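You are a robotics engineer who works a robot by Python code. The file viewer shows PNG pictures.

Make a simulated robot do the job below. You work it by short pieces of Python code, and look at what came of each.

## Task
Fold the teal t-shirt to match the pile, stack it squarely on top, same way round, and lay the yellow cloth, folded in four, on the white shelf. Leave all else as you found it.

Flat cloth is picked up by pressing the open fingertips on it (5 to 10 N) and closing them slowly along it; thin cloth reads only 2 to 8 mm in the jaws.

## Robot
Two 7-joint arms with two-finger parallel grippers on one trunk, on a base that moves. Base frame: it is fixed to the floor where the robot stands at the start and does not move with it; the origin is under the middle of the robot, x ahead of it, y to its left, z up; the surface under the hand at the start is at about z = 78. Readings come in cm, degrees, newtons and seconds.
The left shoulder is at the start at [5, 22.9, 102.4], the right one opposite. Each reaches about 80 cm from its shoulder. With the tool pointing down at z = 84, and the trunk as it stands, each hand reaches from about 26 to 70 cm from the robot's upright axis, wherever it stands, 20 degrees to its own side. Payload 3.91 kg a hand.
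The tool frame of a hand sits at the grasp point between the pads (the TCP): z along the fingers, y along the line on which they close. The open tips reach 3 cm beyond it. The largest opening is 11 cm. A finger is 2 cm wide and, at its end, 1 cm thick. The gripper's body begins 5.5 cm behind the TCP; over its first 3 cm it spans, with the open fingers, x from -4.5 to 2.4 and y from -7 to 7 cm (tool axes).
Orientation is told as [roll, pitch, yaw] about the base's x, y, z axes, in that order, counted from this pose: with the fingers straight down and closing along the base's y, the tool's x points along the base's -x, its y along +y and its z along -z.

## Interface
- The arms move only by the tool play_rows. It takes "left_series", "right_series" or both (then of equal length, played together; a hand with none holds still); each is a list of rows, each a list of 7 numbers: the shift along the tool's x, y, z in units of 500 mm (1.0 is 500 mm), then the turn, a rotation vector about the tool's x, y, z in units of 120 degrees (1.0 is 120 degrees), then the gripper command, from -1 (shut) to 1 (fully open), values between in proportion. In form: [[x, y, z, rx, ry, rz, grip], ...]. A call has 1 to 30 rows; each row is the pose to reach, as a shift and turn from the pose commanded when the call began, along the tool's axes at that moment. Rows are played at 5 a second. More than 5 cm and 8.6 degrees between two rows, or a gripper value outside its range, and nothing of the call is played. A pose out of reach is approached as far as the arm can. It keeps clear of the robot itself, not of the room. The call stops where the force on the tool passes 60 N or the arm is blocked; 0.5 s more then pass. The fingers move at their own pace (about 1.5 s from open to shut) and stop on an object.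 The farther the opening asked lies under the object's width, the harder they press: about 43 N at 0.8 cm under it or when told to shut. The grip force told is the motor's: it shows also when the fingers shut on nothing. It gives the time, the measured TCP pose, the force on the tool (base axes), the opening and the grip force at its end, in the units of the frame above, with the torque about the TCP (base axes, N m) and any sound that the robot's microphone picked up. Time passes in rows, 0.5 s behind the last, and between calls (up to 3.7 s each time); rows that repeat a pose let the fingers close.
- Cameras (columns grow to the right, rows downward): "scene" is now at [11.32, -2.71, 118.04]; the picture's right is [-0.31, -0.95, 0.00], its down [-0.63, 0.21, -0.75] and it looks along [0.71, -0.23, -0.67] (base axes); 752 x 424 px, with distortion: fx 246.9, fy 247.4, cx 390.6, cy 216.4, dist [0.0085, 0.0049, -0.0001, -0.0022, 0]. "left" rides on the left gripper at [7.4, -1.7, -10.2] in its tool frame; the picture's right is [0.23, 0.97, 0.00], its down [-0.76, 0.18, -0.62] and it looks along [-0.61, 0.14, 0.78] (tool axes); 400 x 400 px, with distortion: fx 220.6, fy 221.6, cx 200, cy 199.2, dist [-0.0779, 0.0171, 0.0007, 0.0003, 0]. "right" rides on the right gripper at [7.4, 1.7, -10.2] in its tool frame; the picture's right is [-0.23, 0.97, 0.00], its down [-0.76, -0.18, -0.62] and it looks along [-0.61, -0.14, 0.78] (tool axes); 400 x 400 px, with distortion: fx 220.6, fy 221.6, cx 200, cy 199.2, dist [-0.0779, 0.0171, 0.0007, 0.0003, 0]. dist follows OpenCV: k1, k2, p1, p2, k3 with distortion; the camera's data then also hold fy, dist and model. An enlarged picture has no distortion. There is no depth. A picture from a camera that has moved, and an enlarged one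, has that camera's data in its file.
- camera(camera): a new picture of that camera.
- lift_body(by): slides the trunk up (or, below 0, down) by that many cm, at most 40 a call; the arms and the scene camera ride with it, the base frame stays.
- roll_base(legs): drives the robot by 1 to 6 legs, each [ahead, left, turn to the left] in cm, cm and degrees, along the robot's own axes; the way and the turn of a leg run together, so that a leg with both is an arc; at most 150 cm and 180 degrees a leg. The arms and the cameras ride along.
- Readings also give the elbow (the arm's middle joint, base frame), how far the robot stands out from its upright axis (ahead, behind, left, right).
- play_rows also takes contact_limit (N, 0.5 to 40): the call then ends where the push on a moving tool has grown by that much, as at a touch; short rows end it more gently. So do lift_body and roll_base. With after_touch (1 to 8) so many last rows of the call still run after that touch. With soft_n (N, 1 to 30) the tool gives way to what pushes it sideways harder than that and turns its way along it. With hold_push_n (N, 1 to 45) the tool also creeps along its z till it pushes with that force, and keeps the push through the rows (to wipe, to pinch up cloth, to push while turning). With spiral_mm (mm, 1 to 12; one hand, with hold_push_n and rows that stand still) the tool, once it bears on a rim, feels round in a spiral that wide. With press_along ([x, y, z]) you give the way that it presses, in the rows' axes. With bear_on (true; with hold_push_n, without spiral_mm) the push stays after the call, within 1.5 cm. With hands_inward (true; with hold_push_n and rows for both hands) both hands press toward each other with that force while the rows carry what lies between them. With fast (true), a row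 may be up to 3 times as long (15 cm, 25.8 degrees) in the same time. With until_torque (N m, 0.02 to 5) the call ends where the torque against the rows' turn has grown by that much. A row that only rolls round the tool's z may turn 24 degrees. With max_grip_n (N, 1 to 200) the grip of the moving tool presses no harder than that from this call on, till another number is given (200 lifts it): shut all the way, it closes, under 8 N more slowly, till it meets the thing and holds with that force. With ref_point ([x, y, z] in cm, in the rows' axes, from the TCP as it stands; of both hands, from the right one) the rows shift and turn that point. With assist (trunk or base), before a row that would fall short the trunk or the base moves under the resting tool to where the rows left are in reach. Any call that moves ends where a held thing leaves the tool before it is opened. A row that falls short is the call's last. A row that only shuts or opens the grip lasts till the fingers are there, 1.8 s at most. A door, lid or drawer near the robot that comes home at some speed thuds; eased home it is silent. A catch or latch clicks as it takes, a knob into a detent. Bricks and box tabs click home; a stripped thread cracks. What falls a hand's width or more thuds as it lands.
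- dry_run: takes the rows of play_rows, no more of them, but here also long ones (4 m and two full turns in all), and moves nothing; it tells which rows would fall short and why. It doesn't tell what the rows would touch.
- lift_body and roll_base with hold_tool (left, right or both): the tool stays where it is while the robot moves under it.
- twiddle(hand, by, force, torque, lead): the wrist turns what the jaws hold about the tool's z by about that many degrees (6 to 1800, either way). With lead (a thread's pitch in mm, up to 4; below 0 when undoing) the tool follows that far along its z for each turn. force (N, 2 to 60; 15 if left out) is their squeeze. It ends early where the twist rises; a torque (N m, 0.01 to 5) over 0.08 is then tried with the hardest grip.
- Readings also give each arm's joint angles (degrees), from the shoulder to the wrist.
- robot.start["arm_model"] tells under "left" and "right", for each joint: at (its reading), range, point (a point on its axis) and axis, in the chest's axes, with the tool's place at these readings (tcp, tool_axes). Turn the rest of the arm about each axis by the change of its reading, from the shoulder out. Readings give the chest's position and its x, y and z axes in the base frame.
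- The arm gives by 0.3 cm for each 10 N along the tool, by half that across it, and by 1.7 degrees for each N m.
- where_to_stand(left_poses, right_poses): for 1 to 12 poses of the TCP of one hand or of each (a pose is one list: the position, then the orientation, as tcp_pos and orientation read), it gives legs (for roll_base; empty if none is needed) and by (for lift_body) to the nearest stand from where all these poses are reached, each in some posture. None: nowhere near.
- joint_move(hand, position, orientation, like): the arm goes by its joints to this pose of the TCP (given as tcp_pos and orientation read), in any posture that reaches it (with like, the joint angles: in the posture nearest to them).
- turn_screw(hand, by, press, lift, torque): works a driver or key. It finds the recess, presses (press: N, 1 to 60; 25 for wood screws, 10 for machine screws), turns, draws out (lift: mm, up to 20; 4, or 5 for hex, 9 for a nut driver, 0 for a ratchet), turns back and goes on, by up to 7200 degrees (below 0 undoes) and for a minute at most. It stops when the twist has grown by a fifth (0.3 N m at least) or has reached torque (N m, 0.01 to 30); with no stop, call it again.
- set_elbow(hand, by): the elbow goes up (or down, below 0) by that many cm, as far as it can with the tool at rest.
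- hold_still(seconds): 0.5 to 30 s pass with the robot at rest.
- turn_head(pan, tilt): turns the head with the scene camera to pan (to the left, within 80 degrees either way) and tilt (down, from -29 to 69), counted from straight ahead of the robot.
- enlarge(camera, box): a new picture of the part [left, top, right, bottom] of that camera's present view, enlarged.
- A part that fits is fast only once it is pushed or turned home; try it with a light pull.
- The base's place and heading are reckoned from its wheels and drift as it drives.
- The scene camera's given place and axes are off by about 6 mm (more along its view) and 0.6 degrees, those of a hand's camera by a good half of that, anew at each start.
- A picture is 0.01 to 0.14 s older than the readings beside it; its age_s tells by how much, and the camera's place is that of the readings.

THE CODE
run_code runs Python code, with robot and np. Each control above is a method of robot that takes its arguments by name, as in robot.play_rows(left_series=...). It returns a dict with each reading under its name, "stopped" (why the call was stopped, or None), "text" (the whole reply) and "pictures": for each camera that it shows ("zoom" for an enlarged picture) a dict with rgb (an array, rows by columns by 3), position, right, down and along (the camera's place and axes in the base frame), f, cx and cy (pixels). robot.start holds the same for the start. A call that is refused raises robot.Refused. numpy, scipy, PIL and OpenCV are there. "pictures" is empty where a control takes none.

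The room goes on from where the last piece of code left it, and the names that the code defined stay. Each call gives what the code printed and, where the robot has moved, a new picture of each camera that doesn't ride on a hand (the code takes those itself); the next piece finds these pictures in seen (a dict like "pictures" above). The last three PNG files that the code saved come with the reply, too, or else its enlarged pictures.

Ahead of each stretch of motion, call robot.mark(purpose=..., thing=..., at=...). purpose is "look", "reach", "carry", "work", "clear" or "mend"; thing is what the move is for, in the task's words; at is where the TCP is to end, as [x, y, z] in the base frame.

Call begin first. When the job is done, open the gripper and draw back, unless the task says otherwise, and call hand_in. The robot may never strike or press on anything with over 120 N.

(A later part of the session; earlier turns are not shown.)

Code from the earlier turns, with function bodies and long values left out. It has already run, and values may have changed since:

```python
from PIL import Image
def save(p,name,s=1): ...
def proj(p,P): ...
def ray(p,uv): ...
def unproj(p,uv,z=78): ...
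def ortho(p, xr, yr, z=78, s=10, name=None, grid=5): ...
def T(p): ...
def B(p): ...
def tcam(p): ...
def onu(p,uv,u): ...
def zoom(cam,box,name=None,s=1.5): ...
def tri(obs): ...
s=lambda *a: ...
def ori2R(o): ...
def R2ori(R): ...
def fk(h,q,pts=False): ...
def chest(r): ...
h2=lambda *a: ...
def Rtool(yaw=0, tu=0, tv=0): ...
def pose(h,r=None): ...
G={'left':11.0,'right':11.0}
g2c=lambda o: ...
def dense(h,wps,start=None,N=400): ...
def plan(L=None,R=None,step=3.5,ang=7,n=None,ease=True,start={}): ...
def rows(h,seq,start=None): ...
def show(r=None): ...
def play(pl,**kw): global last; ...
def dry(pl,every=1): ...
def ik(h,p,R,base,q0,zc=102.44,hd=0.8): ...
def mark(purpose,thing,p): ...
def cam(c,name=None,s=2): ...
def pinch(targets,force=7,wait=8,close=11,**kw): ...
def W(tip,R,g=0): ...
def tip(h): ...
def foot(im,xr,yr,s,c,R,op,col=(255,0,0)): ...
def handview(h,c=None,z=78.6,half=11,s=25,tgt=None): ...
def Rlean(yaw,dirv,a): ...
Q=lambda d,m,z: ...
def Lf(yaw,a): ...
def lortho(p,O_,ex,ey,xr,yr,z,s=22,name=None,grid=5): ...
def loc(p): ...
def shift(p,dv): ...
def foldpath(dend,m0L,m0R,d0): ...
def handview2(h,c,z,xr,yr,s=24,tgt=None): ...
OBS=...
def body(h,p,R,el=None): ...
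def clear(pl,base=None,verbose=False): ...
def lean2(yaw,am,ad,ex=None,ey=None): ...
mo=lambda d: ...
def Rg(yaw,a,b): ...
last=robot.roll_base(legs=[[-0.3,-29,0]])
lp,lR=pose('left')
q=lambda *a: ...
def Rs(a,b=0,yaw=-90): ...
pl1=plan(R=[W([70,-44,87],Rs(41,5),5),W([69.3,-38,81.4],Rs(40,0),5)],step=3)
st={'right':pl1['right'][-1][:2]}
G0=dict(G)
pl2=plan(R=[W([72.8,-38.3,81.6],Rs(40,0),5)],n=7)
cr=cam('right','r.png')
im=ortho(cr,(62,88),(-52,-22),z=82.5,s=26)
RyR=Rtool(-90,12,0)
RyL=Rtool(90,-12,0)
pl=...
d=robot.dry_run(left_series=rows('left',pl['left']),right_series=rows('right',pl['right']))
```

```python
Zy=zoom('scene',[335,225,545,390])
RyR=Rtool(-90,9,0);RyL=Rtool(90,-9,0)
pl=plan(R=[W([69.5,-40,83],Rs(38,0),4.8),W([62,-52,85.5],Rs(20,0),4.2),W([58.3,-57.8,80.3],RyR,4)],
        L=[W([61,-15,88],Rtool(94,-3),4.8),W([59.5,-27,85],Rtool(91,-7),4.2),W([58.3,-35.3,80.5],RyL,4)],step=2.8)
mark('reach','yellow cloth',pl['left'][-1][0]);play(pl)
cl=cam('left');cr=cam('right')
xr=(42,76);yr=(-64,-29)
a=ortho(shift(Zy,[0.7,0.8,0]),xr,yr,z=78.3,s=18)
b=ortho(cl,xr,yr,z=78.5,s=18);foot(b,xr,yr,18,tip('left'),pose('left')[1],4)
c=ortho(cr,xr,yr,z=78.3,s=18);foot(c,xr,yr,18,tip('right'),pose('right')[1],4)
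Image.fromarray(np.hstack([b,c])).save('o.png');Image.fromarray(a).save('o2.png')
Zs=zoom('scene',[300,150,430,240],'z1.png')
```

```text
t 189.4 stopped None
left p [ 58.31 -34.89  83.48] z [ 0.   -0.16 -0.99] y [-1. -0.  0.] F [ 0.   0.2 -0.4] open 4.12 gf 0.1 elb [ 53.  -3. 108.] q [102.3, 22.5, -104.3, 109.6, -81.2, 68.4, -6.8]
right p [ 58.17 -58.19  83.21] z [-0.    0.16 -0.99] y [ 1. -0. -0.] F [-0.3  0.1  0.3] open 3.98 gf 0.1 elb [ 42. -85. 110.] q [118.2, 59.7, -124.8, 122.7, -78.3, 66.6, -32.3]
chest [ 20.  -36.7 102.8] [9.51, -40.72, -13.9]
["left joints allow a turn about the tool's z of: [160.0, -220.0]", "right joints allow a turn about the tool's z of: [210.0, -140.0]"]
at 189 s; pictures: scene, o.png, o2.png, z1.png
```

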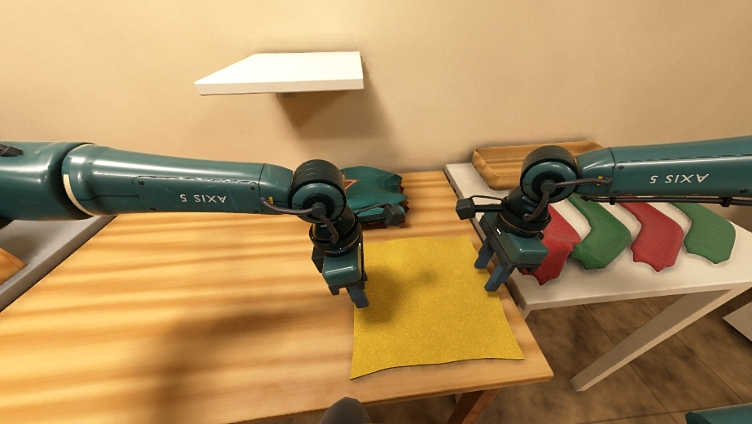

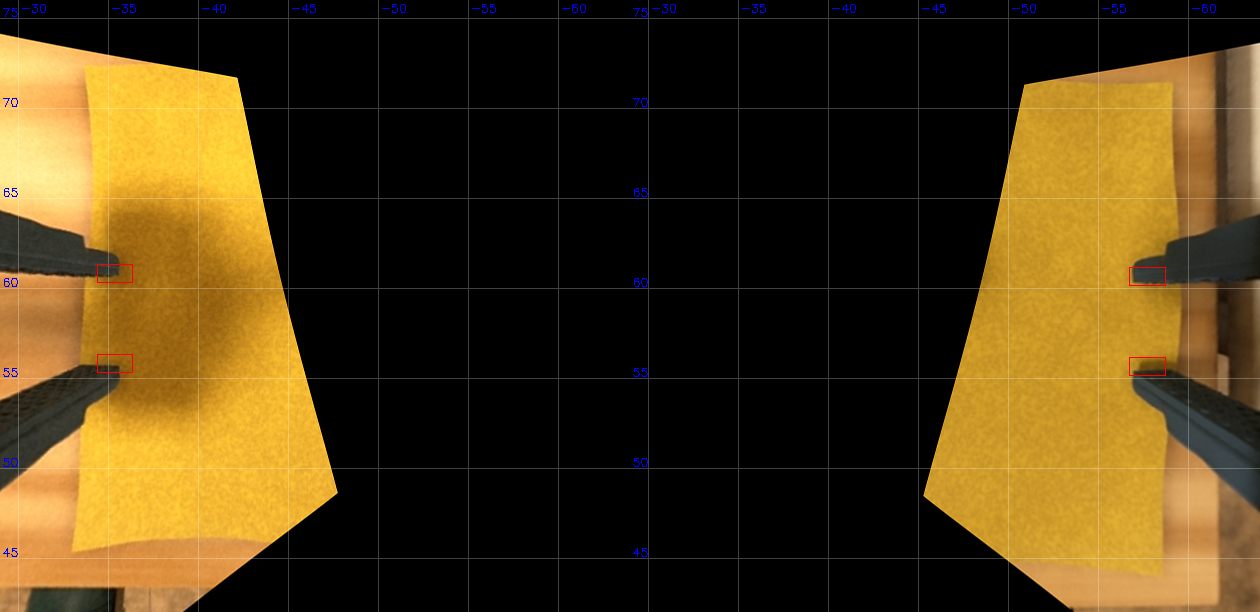

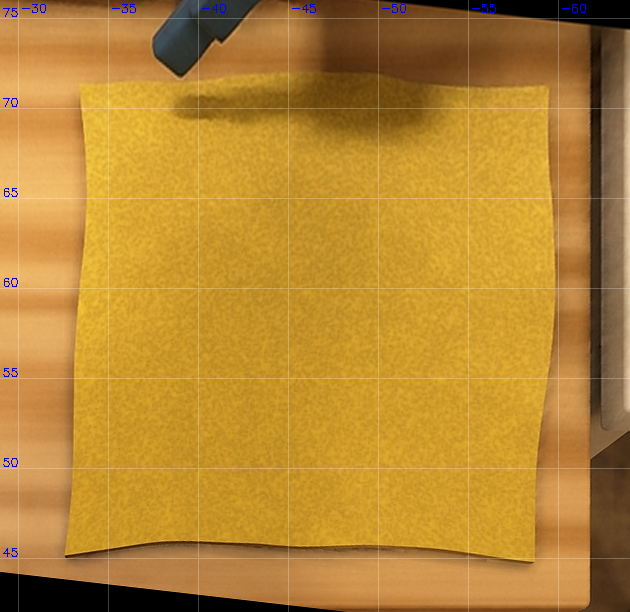

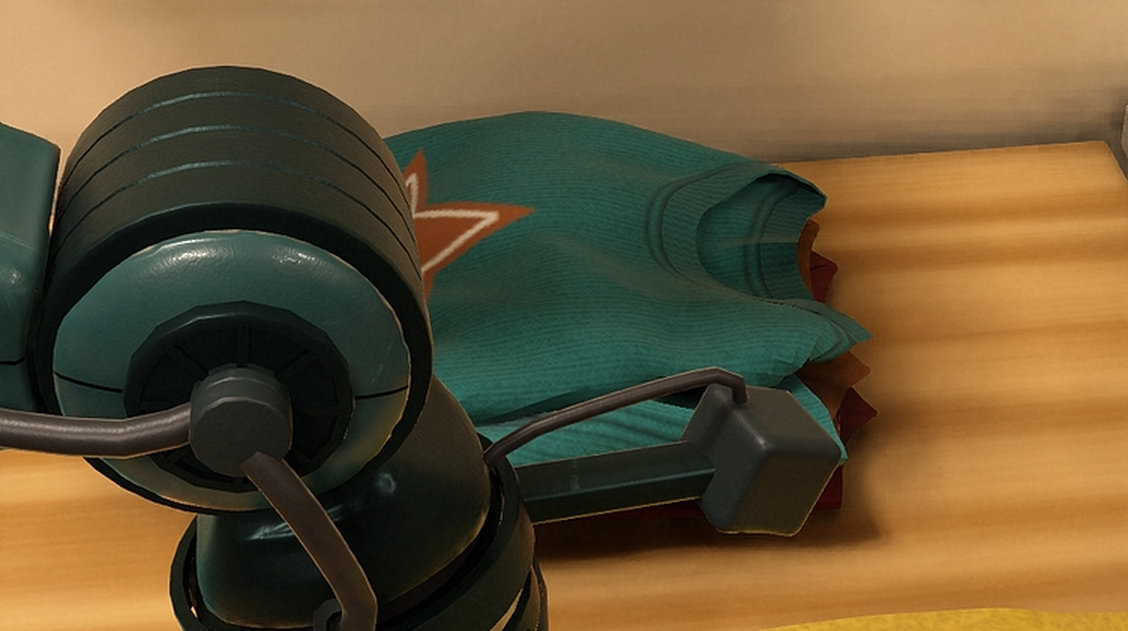

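```python
mark('reach','yellow cloth',[59,-35.2,81.3])
pinch({'left':[59.0,-35.0],'right':[57.9,-58.0]},wait=10,close=9)
cl=cam('left','l.png');cr=cam('right','r.png');print(tip('left'),tip('right'))
```

```text
t 200.0 stopped None
left p [ 58.97 -35.31  81.61] z [ 0.   -0.16 -0.99] y [-1.    0.   -0.01] F [-0.1  1.   8.4] open 0.57 gf 8.2 elb [ 53.  -4. 107.] q [100.0, 21.2, -105.4, 107.6, -83.5, 67.0, -7.4]
right p [ 57.88 -57.63  81.45] z [ 0.01  0.16 -0.99] y [ 1.   -0.01  0.01] F [-0.4  1.   6.6] open 0.4 gf 42.9 elb [ 42. -85. 109.] q [115.7, 58.8, -125.5, 123.5, -81.7, 64.0, -29.8]
chest [ 19.9 -36.7 102.8] [9.51, -40.72, -13.9]
["left joints allow a turn about the tool's z of: [160.0, -180.0]", "right joints allow a turn about the tool's z of: [200.0, -140.0]"]
[ 58.9826023  -35.79120052  78.6486318 ] [ 57.90258618 -57.16088107  78.48700719]
at 200 s; pictures: scene, l.png, r.png
```

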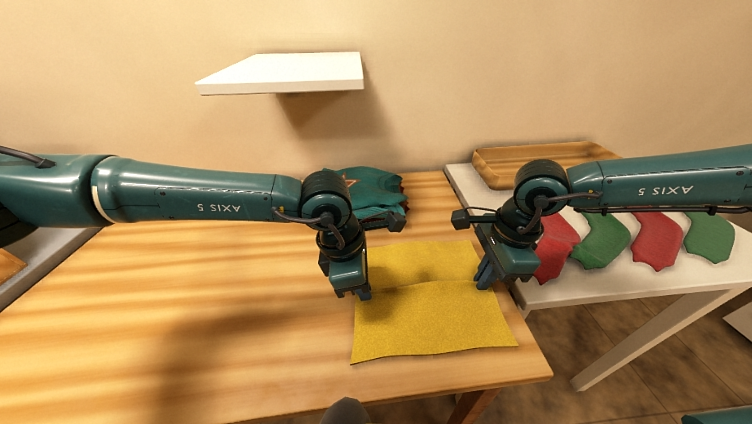

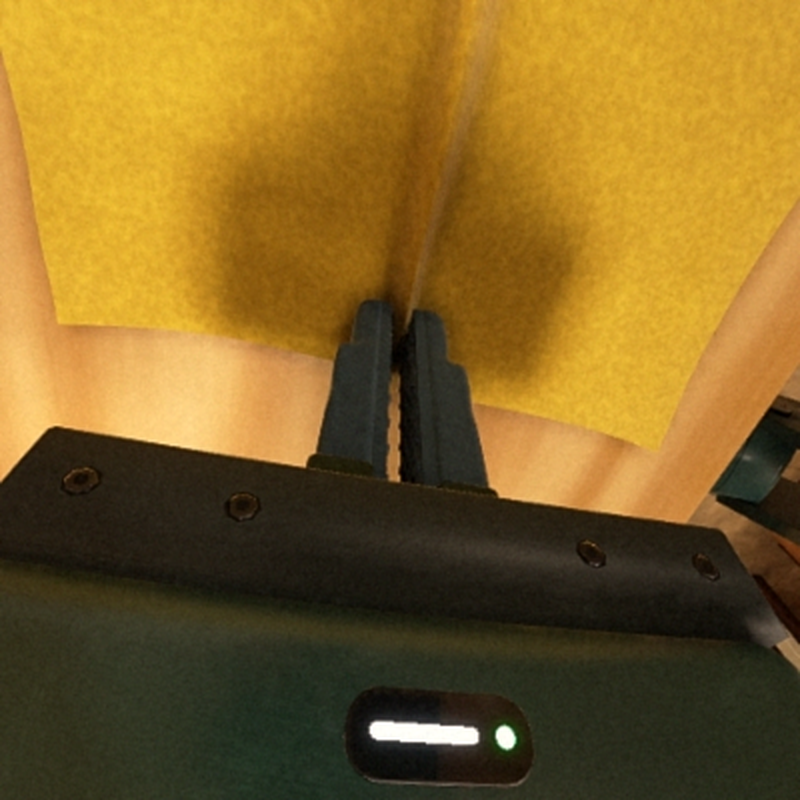

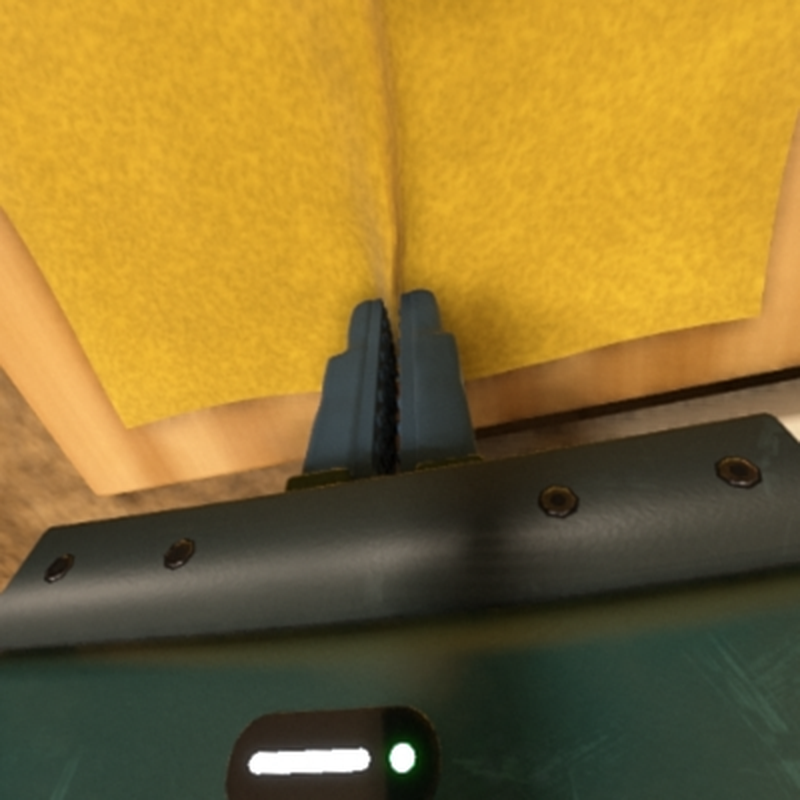

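```python
OBS['pile']=(np.array([75,-47,78]),np.array([96,-24,86.5]))
def two(u,v,z,tv): return W([u+0.5,v+10.72,z+0.1],Rtool(87.5,-9,tv)),W([u-0.5,v-10.72,z-0.1],Rtool(-92.5,9,tv))
wp=[two(58,-46.2,81.5,0),two(54.5,-44.8,88,0),two(49.8,-43.5,91.6,0)]
plA=plan(L=[w[0] for w in wp],R=[w[1] for w in wp],step=1.8)
clear(plA)
d=robot.dry_run(left_series=rows('left',plA['left']),right_series=rows('right',plA['right']));print(d['text'])
if 'every row' in d['text']:
    mark('work','yellow cloth',plA['left'][-1][0]);play(plA)
    cl=cam('left','l.png');cr=cam('right','r.png');Zs=zoom('scene',[300,220,560,400],'z1.png')
```

```text
left ikerr 0.0 {} q [115.  30. -93. 124. -66.  77.  -1.] el [ 49.   1. 115.]
right ikerr 0.0 {'wtab': (5.9, 0)} q [ 135.   62. -114.  137.  -61.   79.  -16.] el [ 38. -86. 114.]
every row is in reach
t 202.8 stopped None
left p [ 50.39 -32.38  94.38] z [-0.01 -0.15 -0.99] y [-1.    0.04  0.  ] F [ 0.3 -0.1 -0.5] open 0.54 gf 6.8 elb [ 49.   1. 114.] q [115.0, 29.9, -93.0, 124.0, -66.5, 77.1, -1.0]
right p [ 49.41 -54.77  94.22] z [-0.01  0.16 -0.99] y [ 1.   -0.04 -0.01] F [-0.   0.5  0.1] open 0.4 gf 43.7 elb [ 38. -86. 114.] q [133.7, 61.8, -112.7, 136.8, -61.2, 79.1, -16.4]
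chest [ 20.  -36.7 102.8] [9.51, -40.72, -13.9]
["left joints allow a turn about the tool's z of: [180.0, -230.0]", "right joints allow a turn about the tool's z of: [200.0, -160.0]"]
at 204 s; pictures: scene, l.png, r.png, z1.png
```

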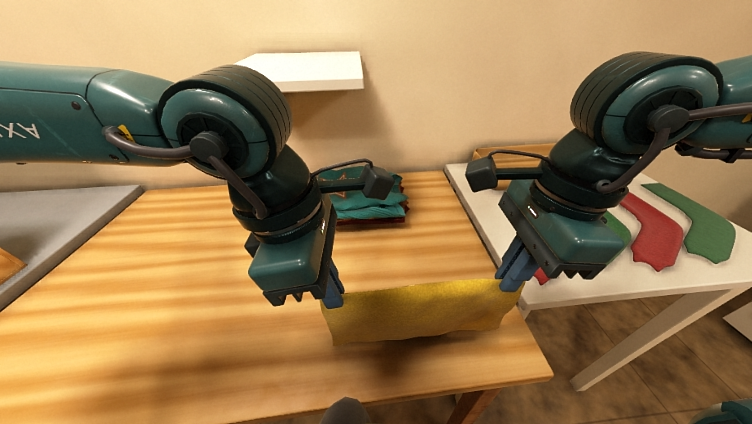

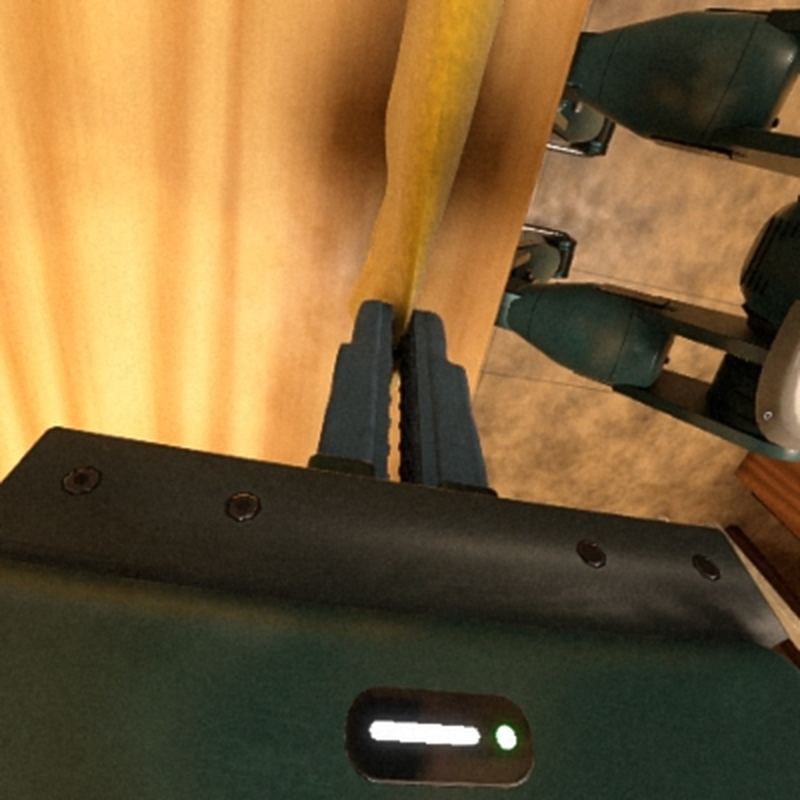

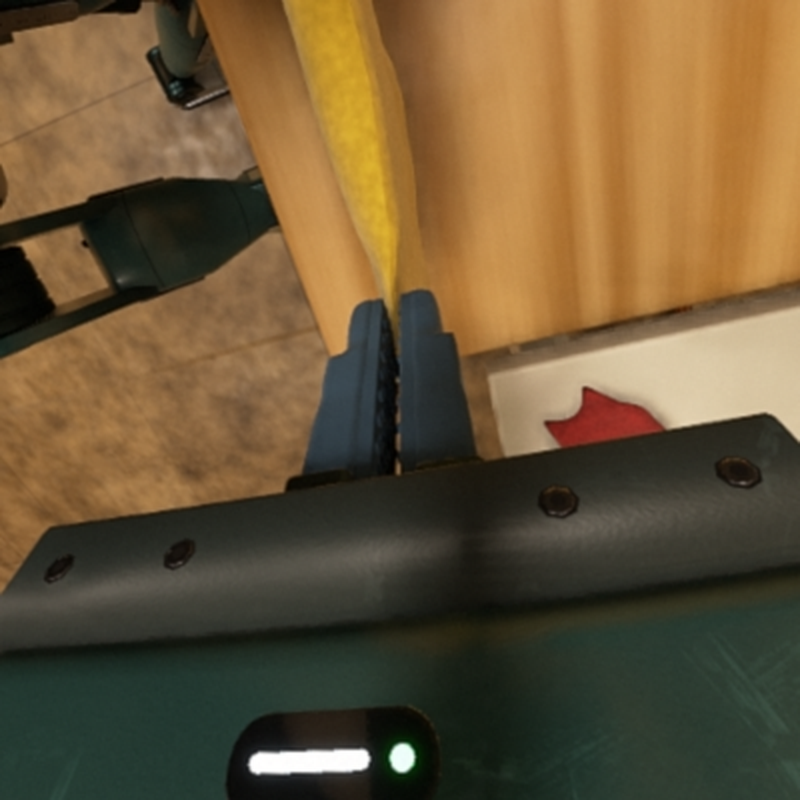

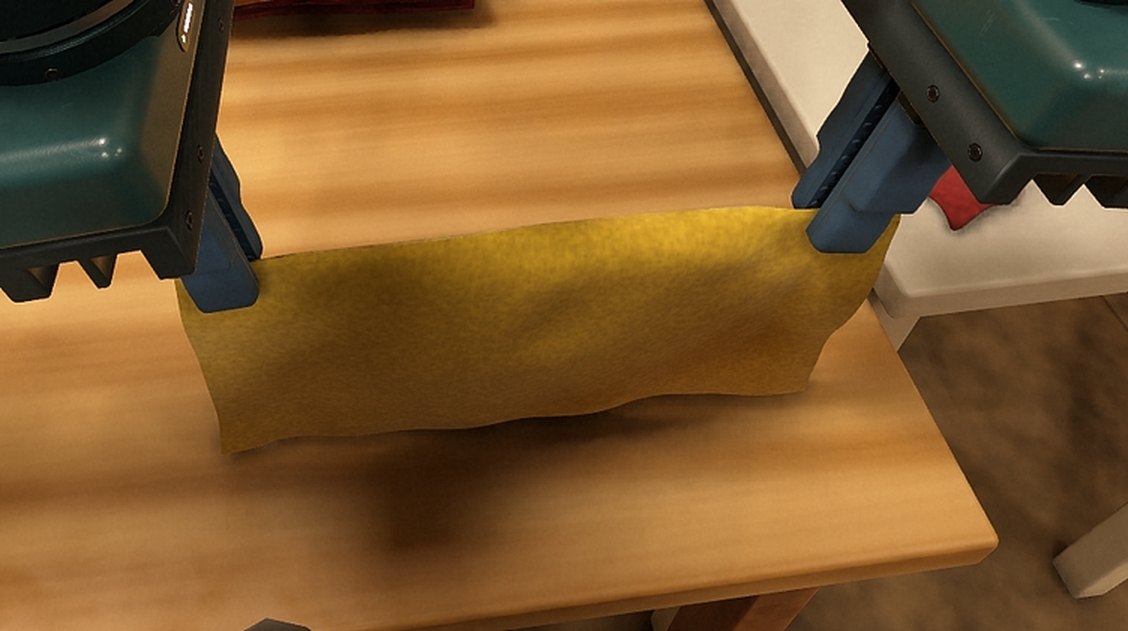

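```python
wp=[two(53.3,-43.3,89.3,-3),two(58,-43.2,85.3,-11),two(62,-43.2,81.3,-19),two(63.5,-43.2,79.7,-22)]
plB=plan(L=[w[0] for w in wp],R=[w[1] for w in wp],step=1.7)
clear(plB)
d=robot.dry_run(left_series=rows('left',plB['left']),right_series=rows('right',plB['right']));print(d['text'])
```

```text
left ikerr 0.0 {'shelf': (3.2, 11), 'table': (6.2, 13), 'pile': (0.6, 13)} q [  93.   18. -100.   77.  -61.   86.  -36.] el [ 54.  -5. 104.]
right ikerr 0.0 {'table': (6.0, 13), 'wtab': (4.3, 13), 'pile': (5.3, 13)} q [ 106.   39. -118.   91.  -55.   81.  -43.] el [ 50. -77. 109.]
every row is in reach
at 205 s; pictures: scene
```

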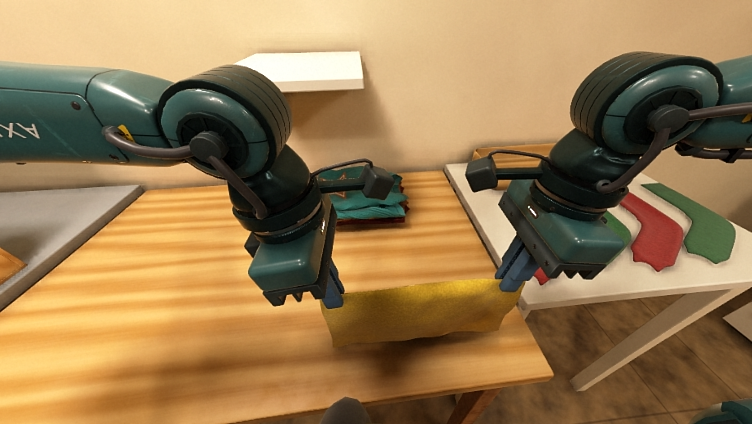

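```python
wp=[two(53.3,-43.3,89.3,-3),two(58,-43.2,85.3,-8),two(61.8,-43.2,81.3,-12),two(63.2,-43.2,79.5,-13)]
plB=plan(L=[w[0] for w in wp],R=[w[1] for w in wp],step=1.7)
clear(plB)
mark('work','yellow cloth',plB['left'][-1][0]);play(plB)
cl=cam('left','l.png');cr=cam('right','r.png');Zs=zoom('scene',[300,220,560,400],'z1.png')
```

```text
left ikerr 0.0 {'shelf': (4.6, 10), 'table': (7.4, 12), 'pile': (2.6, 12)} q [  96.   22. -102.   88.  -68.   79.  -31.] el [ 54.  -3. 105.]
right ikerr 0.0 {'table': (7.2, 12), 'wtab': (5.3, 12), 'pile': (7.1, 12)} q [ 109.   44. -119.  100.  -63.   73.  -39.] el [ 49. -79. 109.]
t 208.1 stopped None
left p [ 64.36 -31.91  82.49] z [-0.22 -0.16 -0.96] y [-0.98  0.04  0.22] F [ 0.4 -0.8  0. ] open 0.53 gf 6.1 elb [ 54.  -3. 105.] q [95.2, 22.1, -100.6, 88.0, -69.1, 79.3, -30.4]
right p [ 63.4  -54.33  82.31] z [-0.22  0.16 -0.96] y [ 0.97 -0.04 -0.23] F [-0.5  0.9  2.1] open 0.39 gf 42.6 elb [ 49. -79. 110.] q [109.5, 43.1, -120.3, 100.2, -61.8, 72.8, -38.7]
chest [ 20.  -36.7 102.8] [9.51, -40.72, -13.9]
["left joints allow a turn about the tool's z of: [140.0, -230.0]", "right joints allow a turn about the tool's z of: [220.0, -140.0]"]
at 208 s; pictures: scene, l.png, r.png, z1.png
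```

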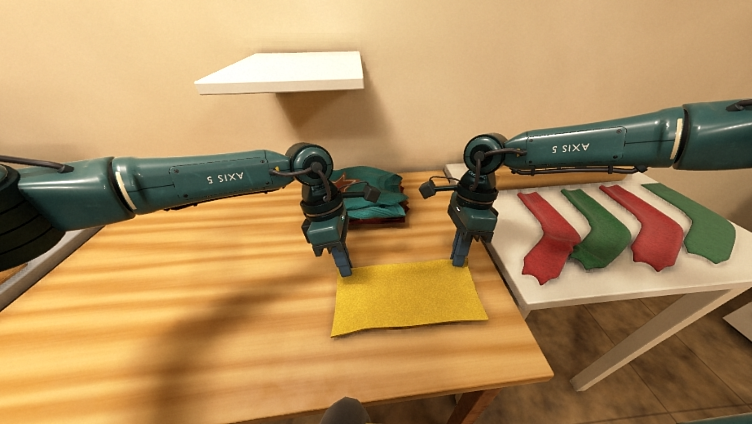

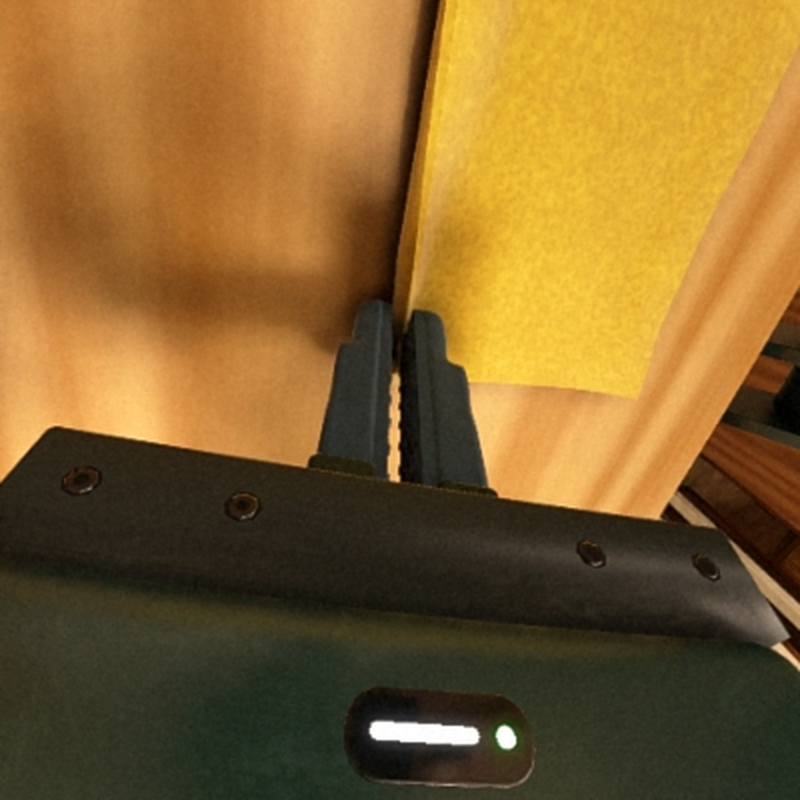

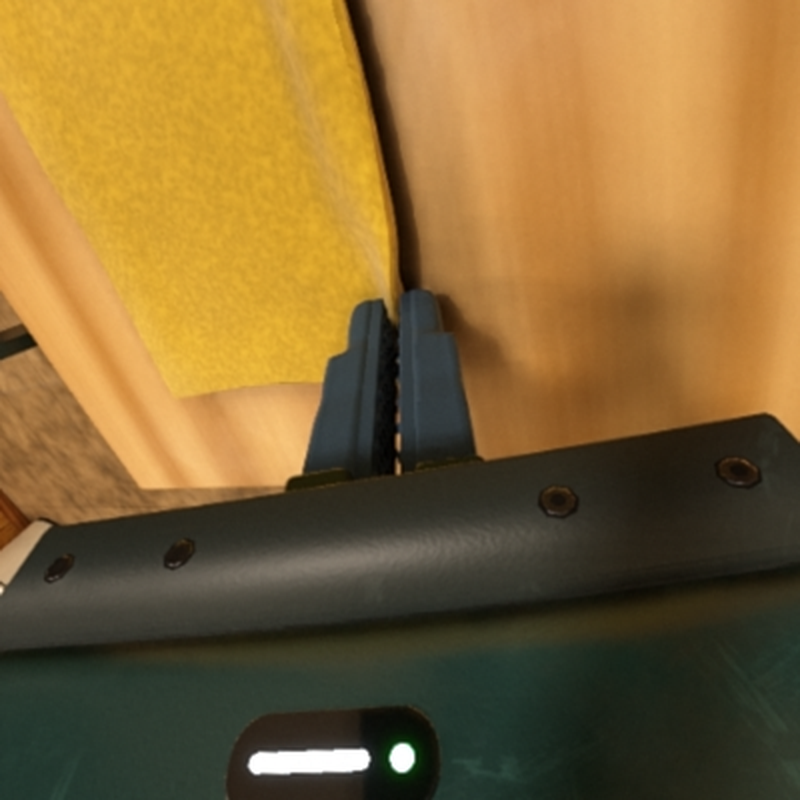

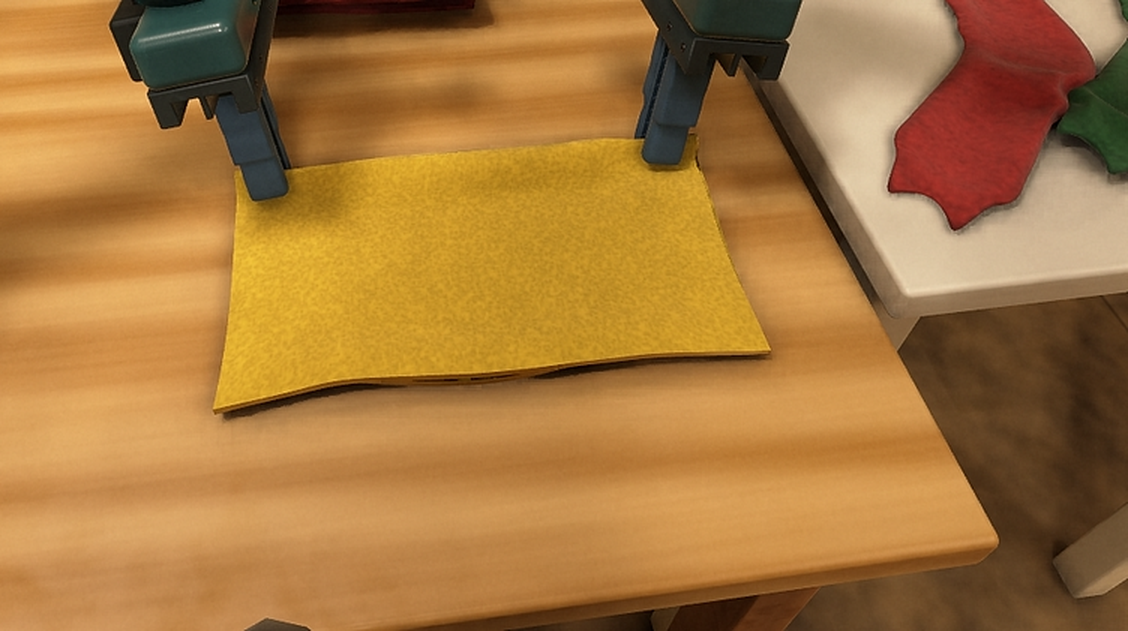

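```python
def twog(u,v,z,tv,g): a,b=two(u,v,z,tv);return (a[0],a[1],g),(b[0],b[1],g)
wp=[twog(64.4,-43.2,80.0,-6,3),twog(65.4,-43.2,83,3,3.5)]
pl1=plan(L=[w[0] for w in wp],R=[w[1] for w in wp],n=7,ease=False)
st={h:pl1[h][-1][:2] for h in pl1};G0=dict(G);G.update(left=3.5,right=3.5)
pl2=plan(L=[W([62,-36,85.5],Rtool(45,-4,2),4.2),W([58.6,-43.2,81],Rtool(-2),4.6)],
         R=[W([62,-62,90],Rtool(-90,12,5),7),W([57,-68,96],Rtool(-88,12,5),11)],step=3,start=st);G.update(G0)
pl={h:pl1[h]+pl2[h] for h in pl1};clear(pl)
print([round(float(min(np.linalg.norm(x-y)-r1-r2 for x,r1 in body('left',a[0],a[1]) for y,r2 in body('right',b[0],b[1]))),1) for a,b in zip(pl['left'],pl['right'])])
d=robot.dry_run(left_series=rows('left',pl['left']),right_series=rows('right',pl['right']));print(d['text'])
```

```text
left ikerr 0.0 {'shelf': (4.8, 0), 'table': (7.7, 0), 'pile': (2.2, 2)} q [ 98.   2. -98.  92. -82.  82. -95.] el [ 55. -14. 107.]
right ikerr 0.0 {'table': (7.5, 0), 'wtab': (5.5, 0), 'pile': (7.0, 1)} q [ 138.   79. -114.  116.  -65.   96.  -51.] el [ 32. -89. 108.]
[4.9, 4.9, 4.9, 4.9, 4.9, 4.9, 4.9, 5.3, 6.3, 7.3, 8.4, 9.5, 10.7, 11.9, 13.0, 14.2, 14.6, 14.5, 14.3, 14.1, 14.0, 14.0]
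every row is in reach
at 208 s; pictures: scene
```

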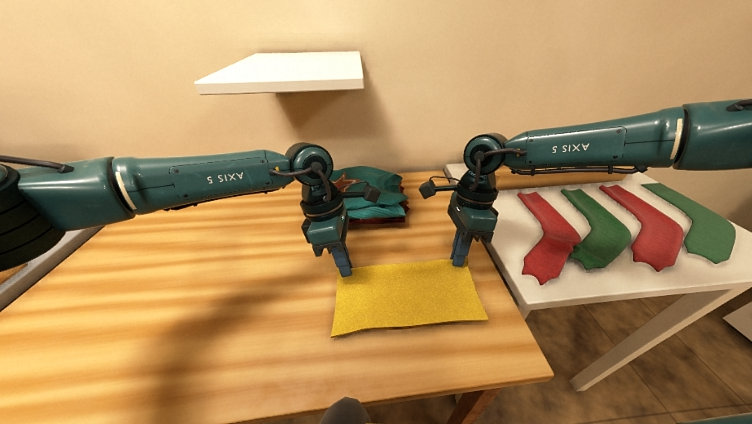

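```python
mark('clear','yellow cloth',pl1['left'][-1][0]);play(pl1)
Zy=zoom('scene',[315,240,505,350])
mark('reach','yellow cloth',pl2['left'][-1][0]);play(pl2)
cl=cam('left','l.png')
xr=(46,72);yr=(-60,-26)
a=ortho(shift(Zy,[0.7,0.8,0]),xr,yr,z=78.7,s=20)
b=ortho(cl,xr,yr,z=78.9,s=20);foot(b,xr,yr,20,tip('left'),pose('left')[1],4.6)
Image.fromarray(np.hstack([a,b])).save('o.png')
```

```text
t 210.2 stopped None
left p [ 65.72 -32.06  86.03] z [ 0.05 -0.15 -0.99] y [-1.    0.04 -0.06] F [ 0.1 -0.2 -0.3] open 3.61 gf 0.1 elb [ 53.  -2. 109.] q [102.6, 24.6, -102.0, 97.7, -79.4, 72.7, -23.1]
right p [ 64.73 -54.47  85.79] z [ 0.05  0.16 -0.99] y [ 1.   -0.04  0.04] F [0.  0.3 0. ] open 3.49 gf 0.1 elb [ 46. -81. 111.] q [116.3, 48.1, -119.6, 109.9, -73.8, 66.2, -31.7]
chest [ 20.  -36.7 102.7] [9.51, -40.72, -13.9]
["left joints allow a turn about the tool's z of: [150.0, -200.0]", "right joints allow a turn about the tool's z of: [210.0, -140.0]"]
t 213.6 stopped None
left p [ 58.62 -43.2   84.07] z [-0. -0. -1.] y [ 0.03  1.   -0.  ] F [-0.1  0.2 -0.4] open 4.58 gf 0.2 elb [ 55. -14. 107.] q [98.8, 2.6, -98.5, 92.3, -81.3, 81.4, -94.8]
right p [ 56.69 -68.54  98.94] z [ 0.09  0.21 -0.97] y [0.99 0.03 0.1 ] F [-0.3  0.3  0.2] open 10.8 gf 0.1 elb [ 32. -89. 108.] q [136.3, 79.0, -111.6, 116.8, -65.5, 95.8, -50.8]
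chest [ 20.  -36.7 102.7] [9.51, -40.72, -13.9]
["left joints allow a turn about the tool's z of: [70.0, -290.0]", "right joints allow a turn about the tool's z of: [220.0, -120.0]"]
at 214 s; pictures: scene, l.png, o.png
```

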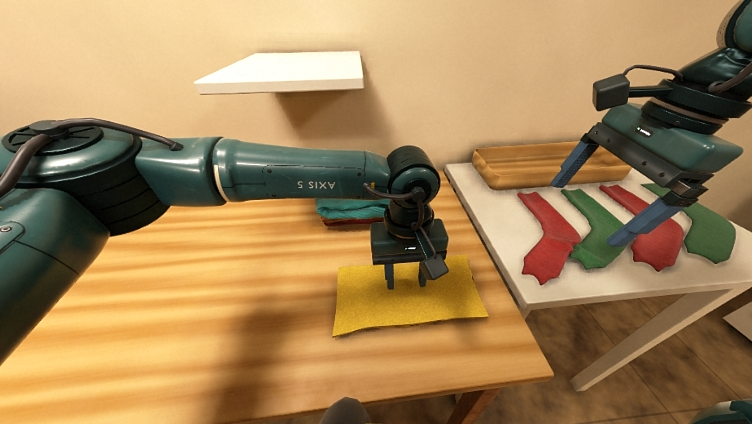

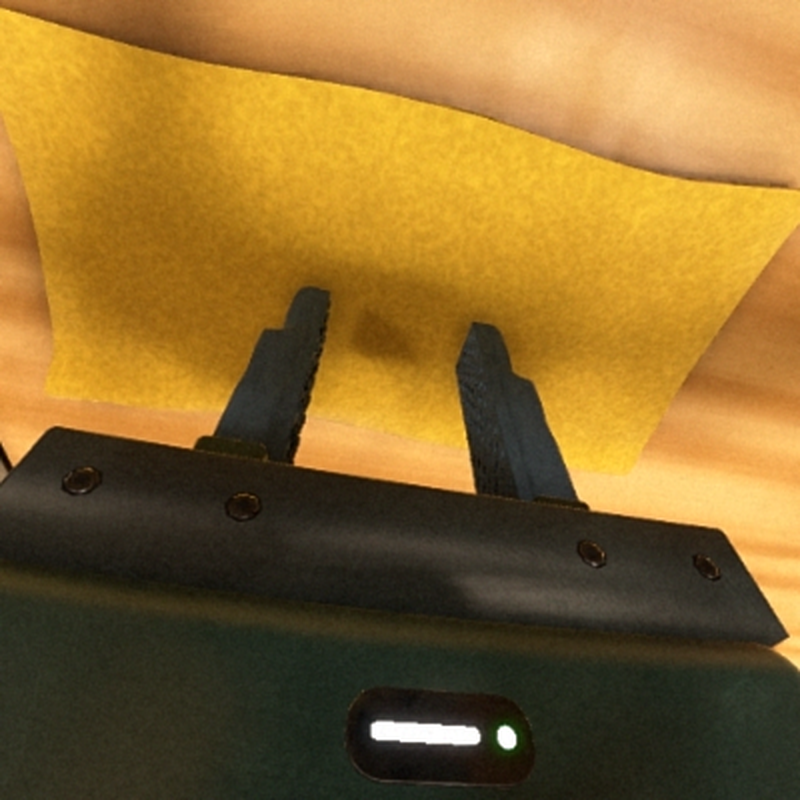

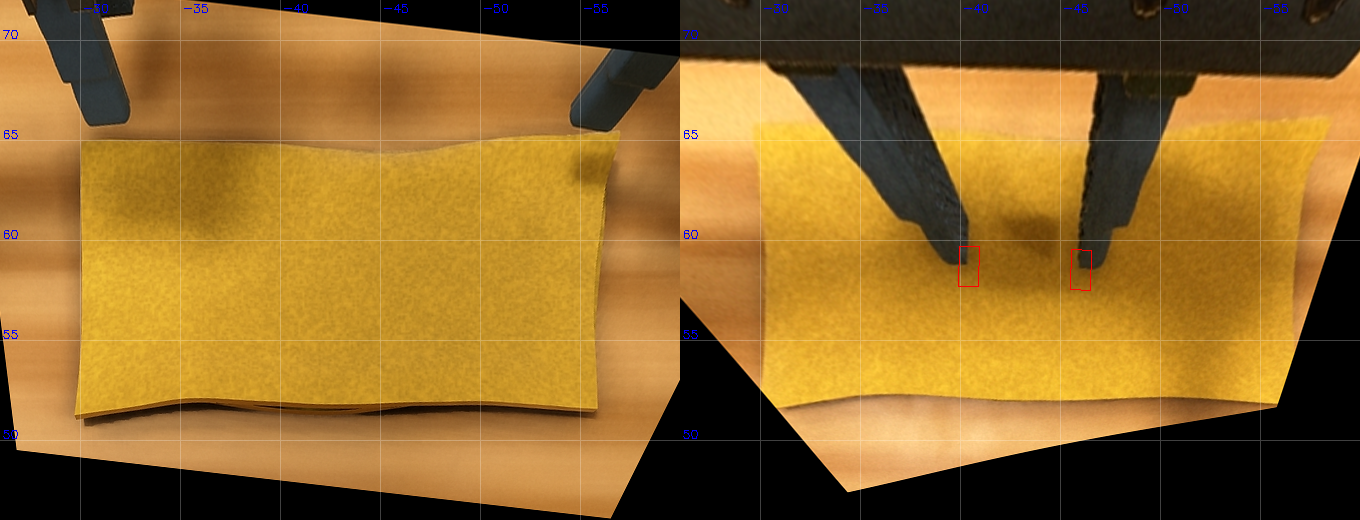

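```python
p_,R_=pose('left');t_=np.array([58.7,-43.45,p_[2]]);Rn=Rtool(0.3);g=4.6
pl={'left':[(t_,Rn,g)]*11+[(t_,Rn,g*(1-(i+1)/10)) for i in range(10)]+[(t_,Rn,0)]*2}
mark('reach','yellow cloth',[58.7,-43.45,81.8]);play(pl,hold_push_n=7)
cl=cam('left','l.png');Zs=zoom('scene',[315,220,505,350],'z1.png')
```

```text
t 220.2 stopped None
left p [ 58.74 -43.5   82.01] z [ 0. -0. -1.] y [-0.  1. -0.] F [ 0.2 -1.   7. ] open 0.76 gf 41.1 elb [ 55. -14. 106.] q [96.8, 1.7, -100.3, 91.4, -83.3, 79.8, -92.7]
right p [ 56.68 -68.53  98.95] z [ 0.09  0.21 -0.97] y [0.99 0.03 0.1 ] F [-0.4  0.2  0.1] open 10.8 gf 0.0 elb [ 32. -89. 108.] q [136.3, 78.9, -111.6, 116.7, -65.5, 95.7, -50.8]
chest [ 20.  -36.7 102.7] [9.51, -40.72, -13.9]
["left joints allow a turn about the tool's z of: [80.0, -270.0]"]
at 220 s; pictures: scene, l.png, z1.png
```

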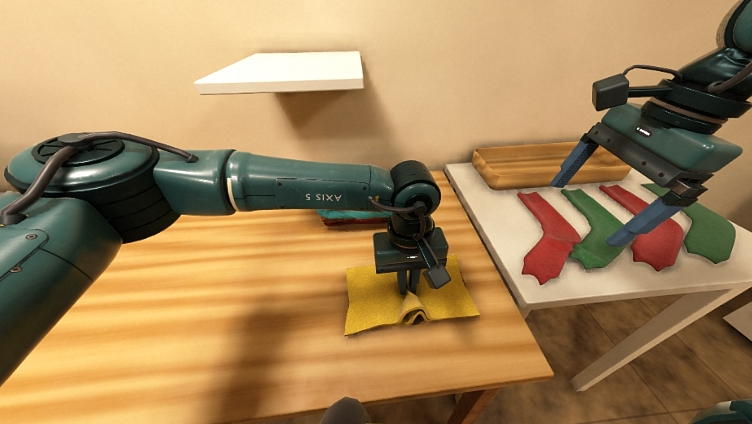

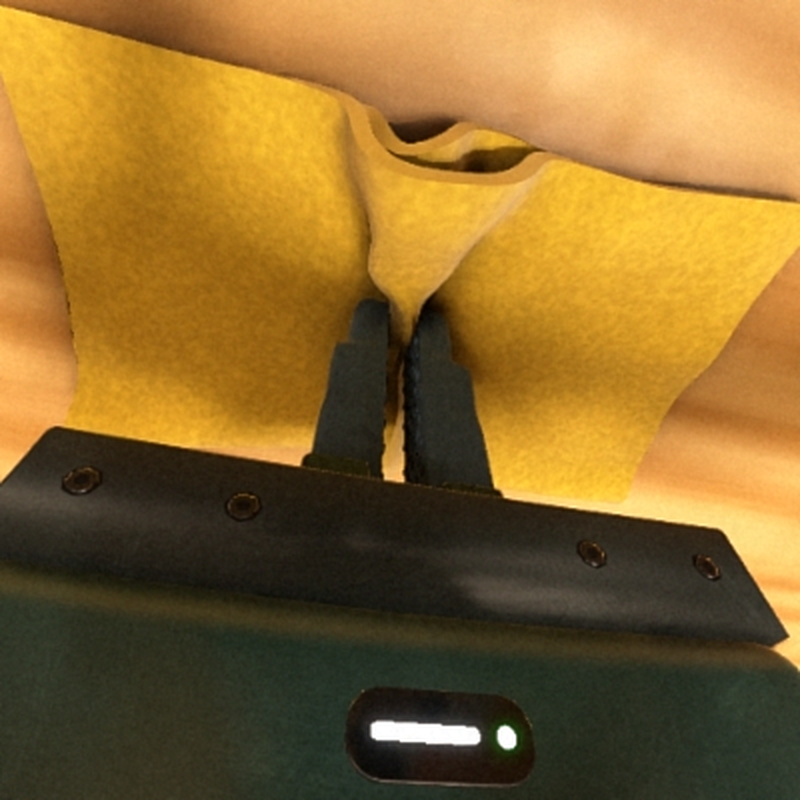

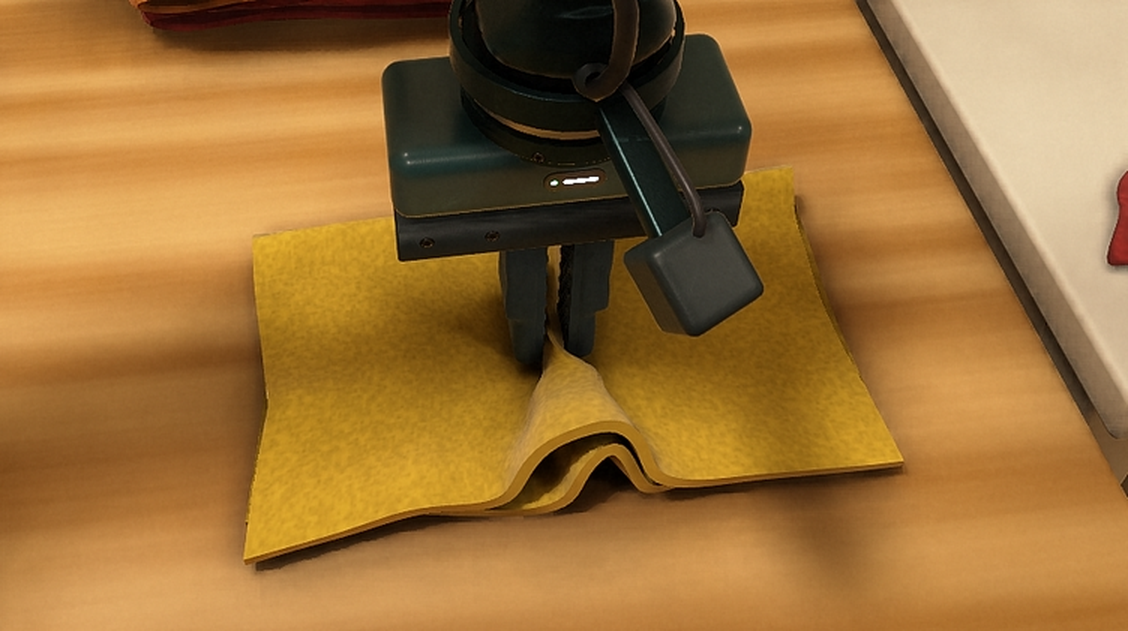

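```python
pl=plan(L=[W([58.7,-43.3,84],Rtool(0),0),W([58.9,-42,92],Rtool(6),0),W([61,-34,97],Rtool(50,0,8),0),W([63.5,-26.5,100],Rtool(90,0,20),0)],step=2.2,ang=6.5)
print(len(pl['left']));clear(pl)
d=robot.dry_run(left_series=rows('left',pl['left']));print(d['text'])
c=T(last['chest position']);q=np.array(last['left_joint angles'])
for t_,tv in(([63.5,-26.5,124.5],20),([80,-26,124.5],30),([93,-26,124],38),([87,-26,118],38),([81,-26,112],38)):
    p_,R_,_=W(t_,Rtool(90,0,tv));q,e,el,wr=ik('left',p_,R_,c[:2],q,c[2]+24.5,1.4);print(t_,q.round(0),round(e,2),el.round(0),wr.round(0))
if 'every row' in d['text']:
    mark('carry','yellow cloth',[79.5,-26,114.5]);play(pl)
    cl=cam('left','l.png');Zs=zoom('scene',[170,110,370,300],'z1.png')
```

```text
22
left ikerr 0.0 {'shelf': (6.4, 16)} q [125.  33. -96. 109. -77.  88. -15.] el [ 46.   2. 118.]
every row is in reach
[63.5, -26.5, 124.5] [124.  33. -95. 109. -78.  88. -15.] 0.0 [ 47.   2. 142.] [ 56. -26. 145.]
[80, -26, 124.5] [ 117.   23. -100.   81.  -90.   78.  -33.] 0.0 [ 50.  -3. 140.] [ 69. -26. 144.]
[93, -26, 124] [ 109.    7. -101.   44.  -93.   66.  -53.] 0.0 [ 54. -11. 137.] [ 79. -26. 141.]
[87, -26, 118] [ 109.   20. -105.   74. -102.   64.  -32.] 0.0 [ 53.  -4. 136.] [ 73. -26. 135.]
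[81, -26, 112] [ 107.   26. -108.   93. -113.   64.  -16.] 0.0 [ 52.  -1. 135.] [ 67. -26. 129.]
t 224.9 stopped None
left p [ 62.55 -26.5  102.55] z [ 0.34  0.   -0.94] y [-0.94 -0.   -0.34] F [-0.1  0.2 -0.9] open 0.69 gf 38.8 elb [ 47.   2. 118.] q [124.6, 32.6, -96.0, 109.4, -77.4, 87.7, -15.4]
right p [ 56.71 -68.53  98.94] z [ 0.09  0.21 -0.97] y [0.99 0.03 0.1 ] F [-0.1  0.3  0.3] open 10.8 gf 0.1 elb [ 32. -89. 108.] q [136.3, 78.9, -111.6, 116.7, -65.5, 95.7, -50.8]
chest [ 20.  -36.7 102.7] [9.51, -40.72, -13.9]
["left joints allow a turn about the tool's z of: [150.0, -190.0]"]
at 226 s; pictures: scene, l.png, z1.png
```

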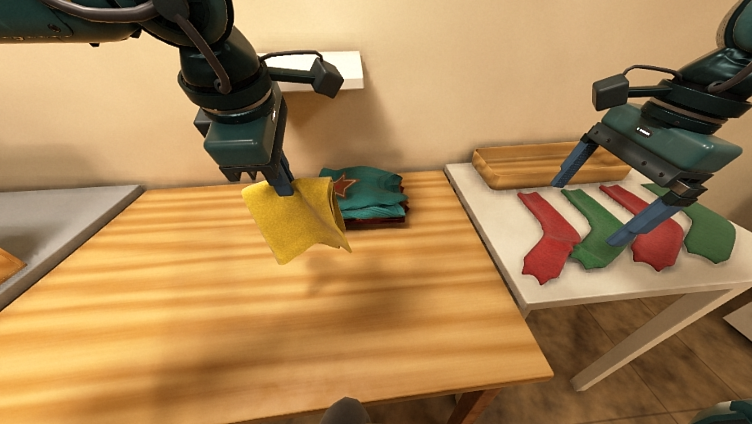

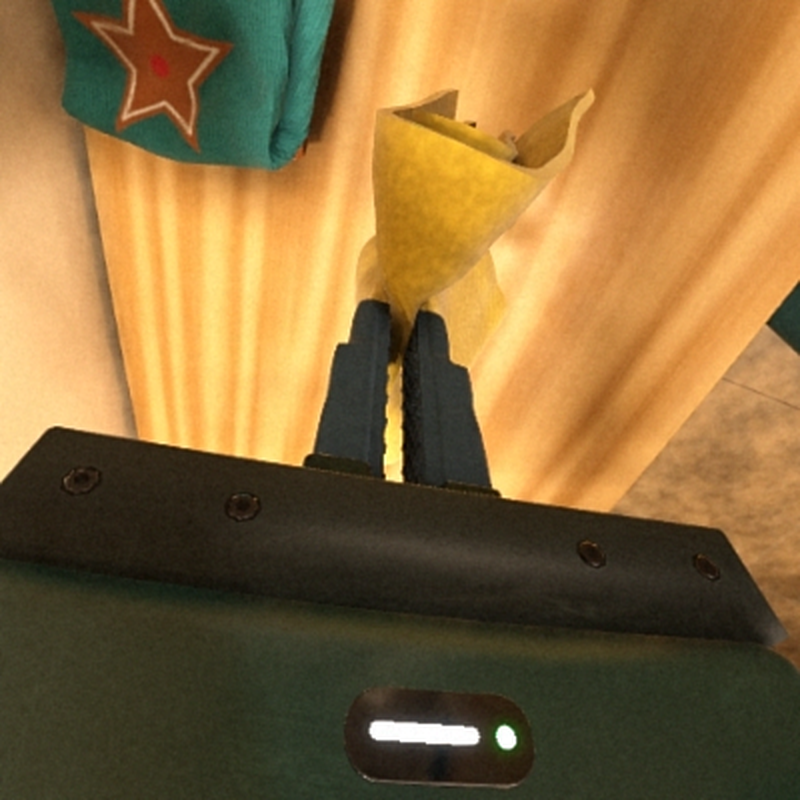

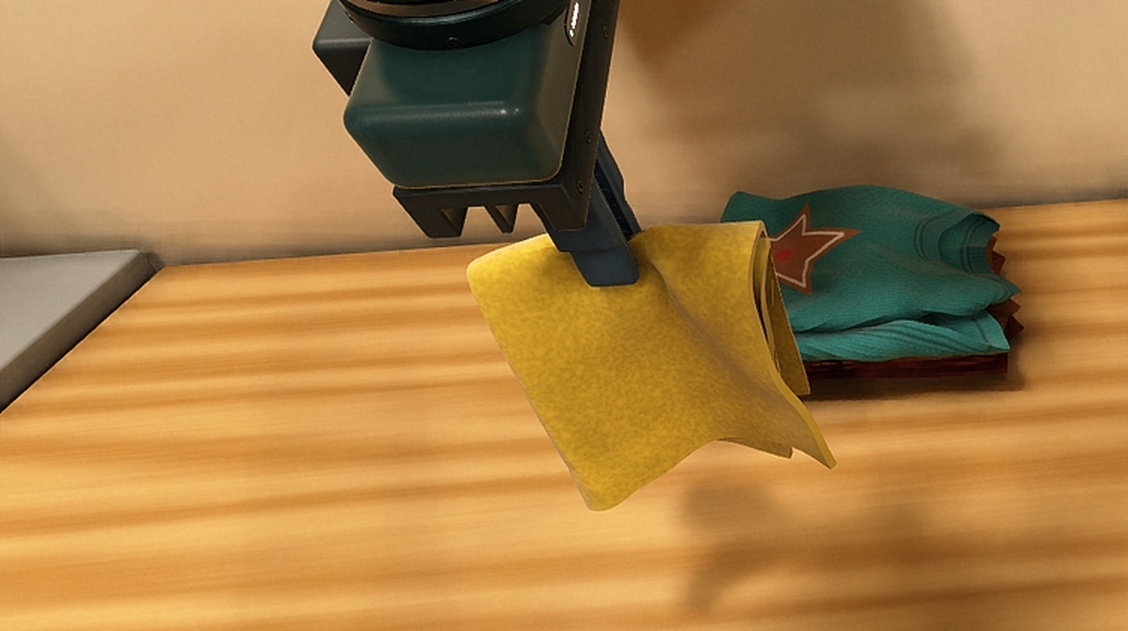

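```python
print(last['text'])
p=cam('scene','s.png')
p=cam('left','l.png')
```

```text
t: 224.9
left_tcp_pos: [53.34, -42.07, 102.55]
left_orientation: [-19.6, -0.2, 74.8]
left_ft_force: [0.0, 0.2, -0.9]
left_wrist_torque: [0.03, 0.0, -0.15]
left_opening: 0.69
left_gripper_force: 38.8
left_joint angles: [124.6, 32.6, -96.0, 109.4, -77.4, 87.7, -15.4]
left_elbow: [45.4, -10.48, 118.0]
right_tcp_pos: [36.62, -81.07, 98.94]
right_orientation: [5.7, 11.7, -102.4]
right_ft_force: [0.0, 0.3, 0.3]
right_wrist_torque: [-0.04, 0.01, -0.02]
right_opening: 10.8
right_gripper_force: 0.1
right_joint angles: [136.3, 78.9, -111.6, 116.7, -65.5, 95.7, -50.8]
right_elbow: [7.39, -94.7, 107.82]
left joints allow a turn about the tool's z of: [150.0, -190.0]
trunk travel left (down, up): [-24.7, 25.6]
robot x, y, heading: [9.51, -40.72, -13.9]
stands out: [46.0, 30.0, 44.0, 60.0]
chest position: [9.6, -40.71, 102.69]
chest axes: [[0.9705, -0.2409, 0.0], [0.2409, 0.9705, 0.0], [0.0, 0.0, 1.0]]
head pan, tilt: [-7.9, 40.1]
at 226 s; pictures: s.png, l.png
```

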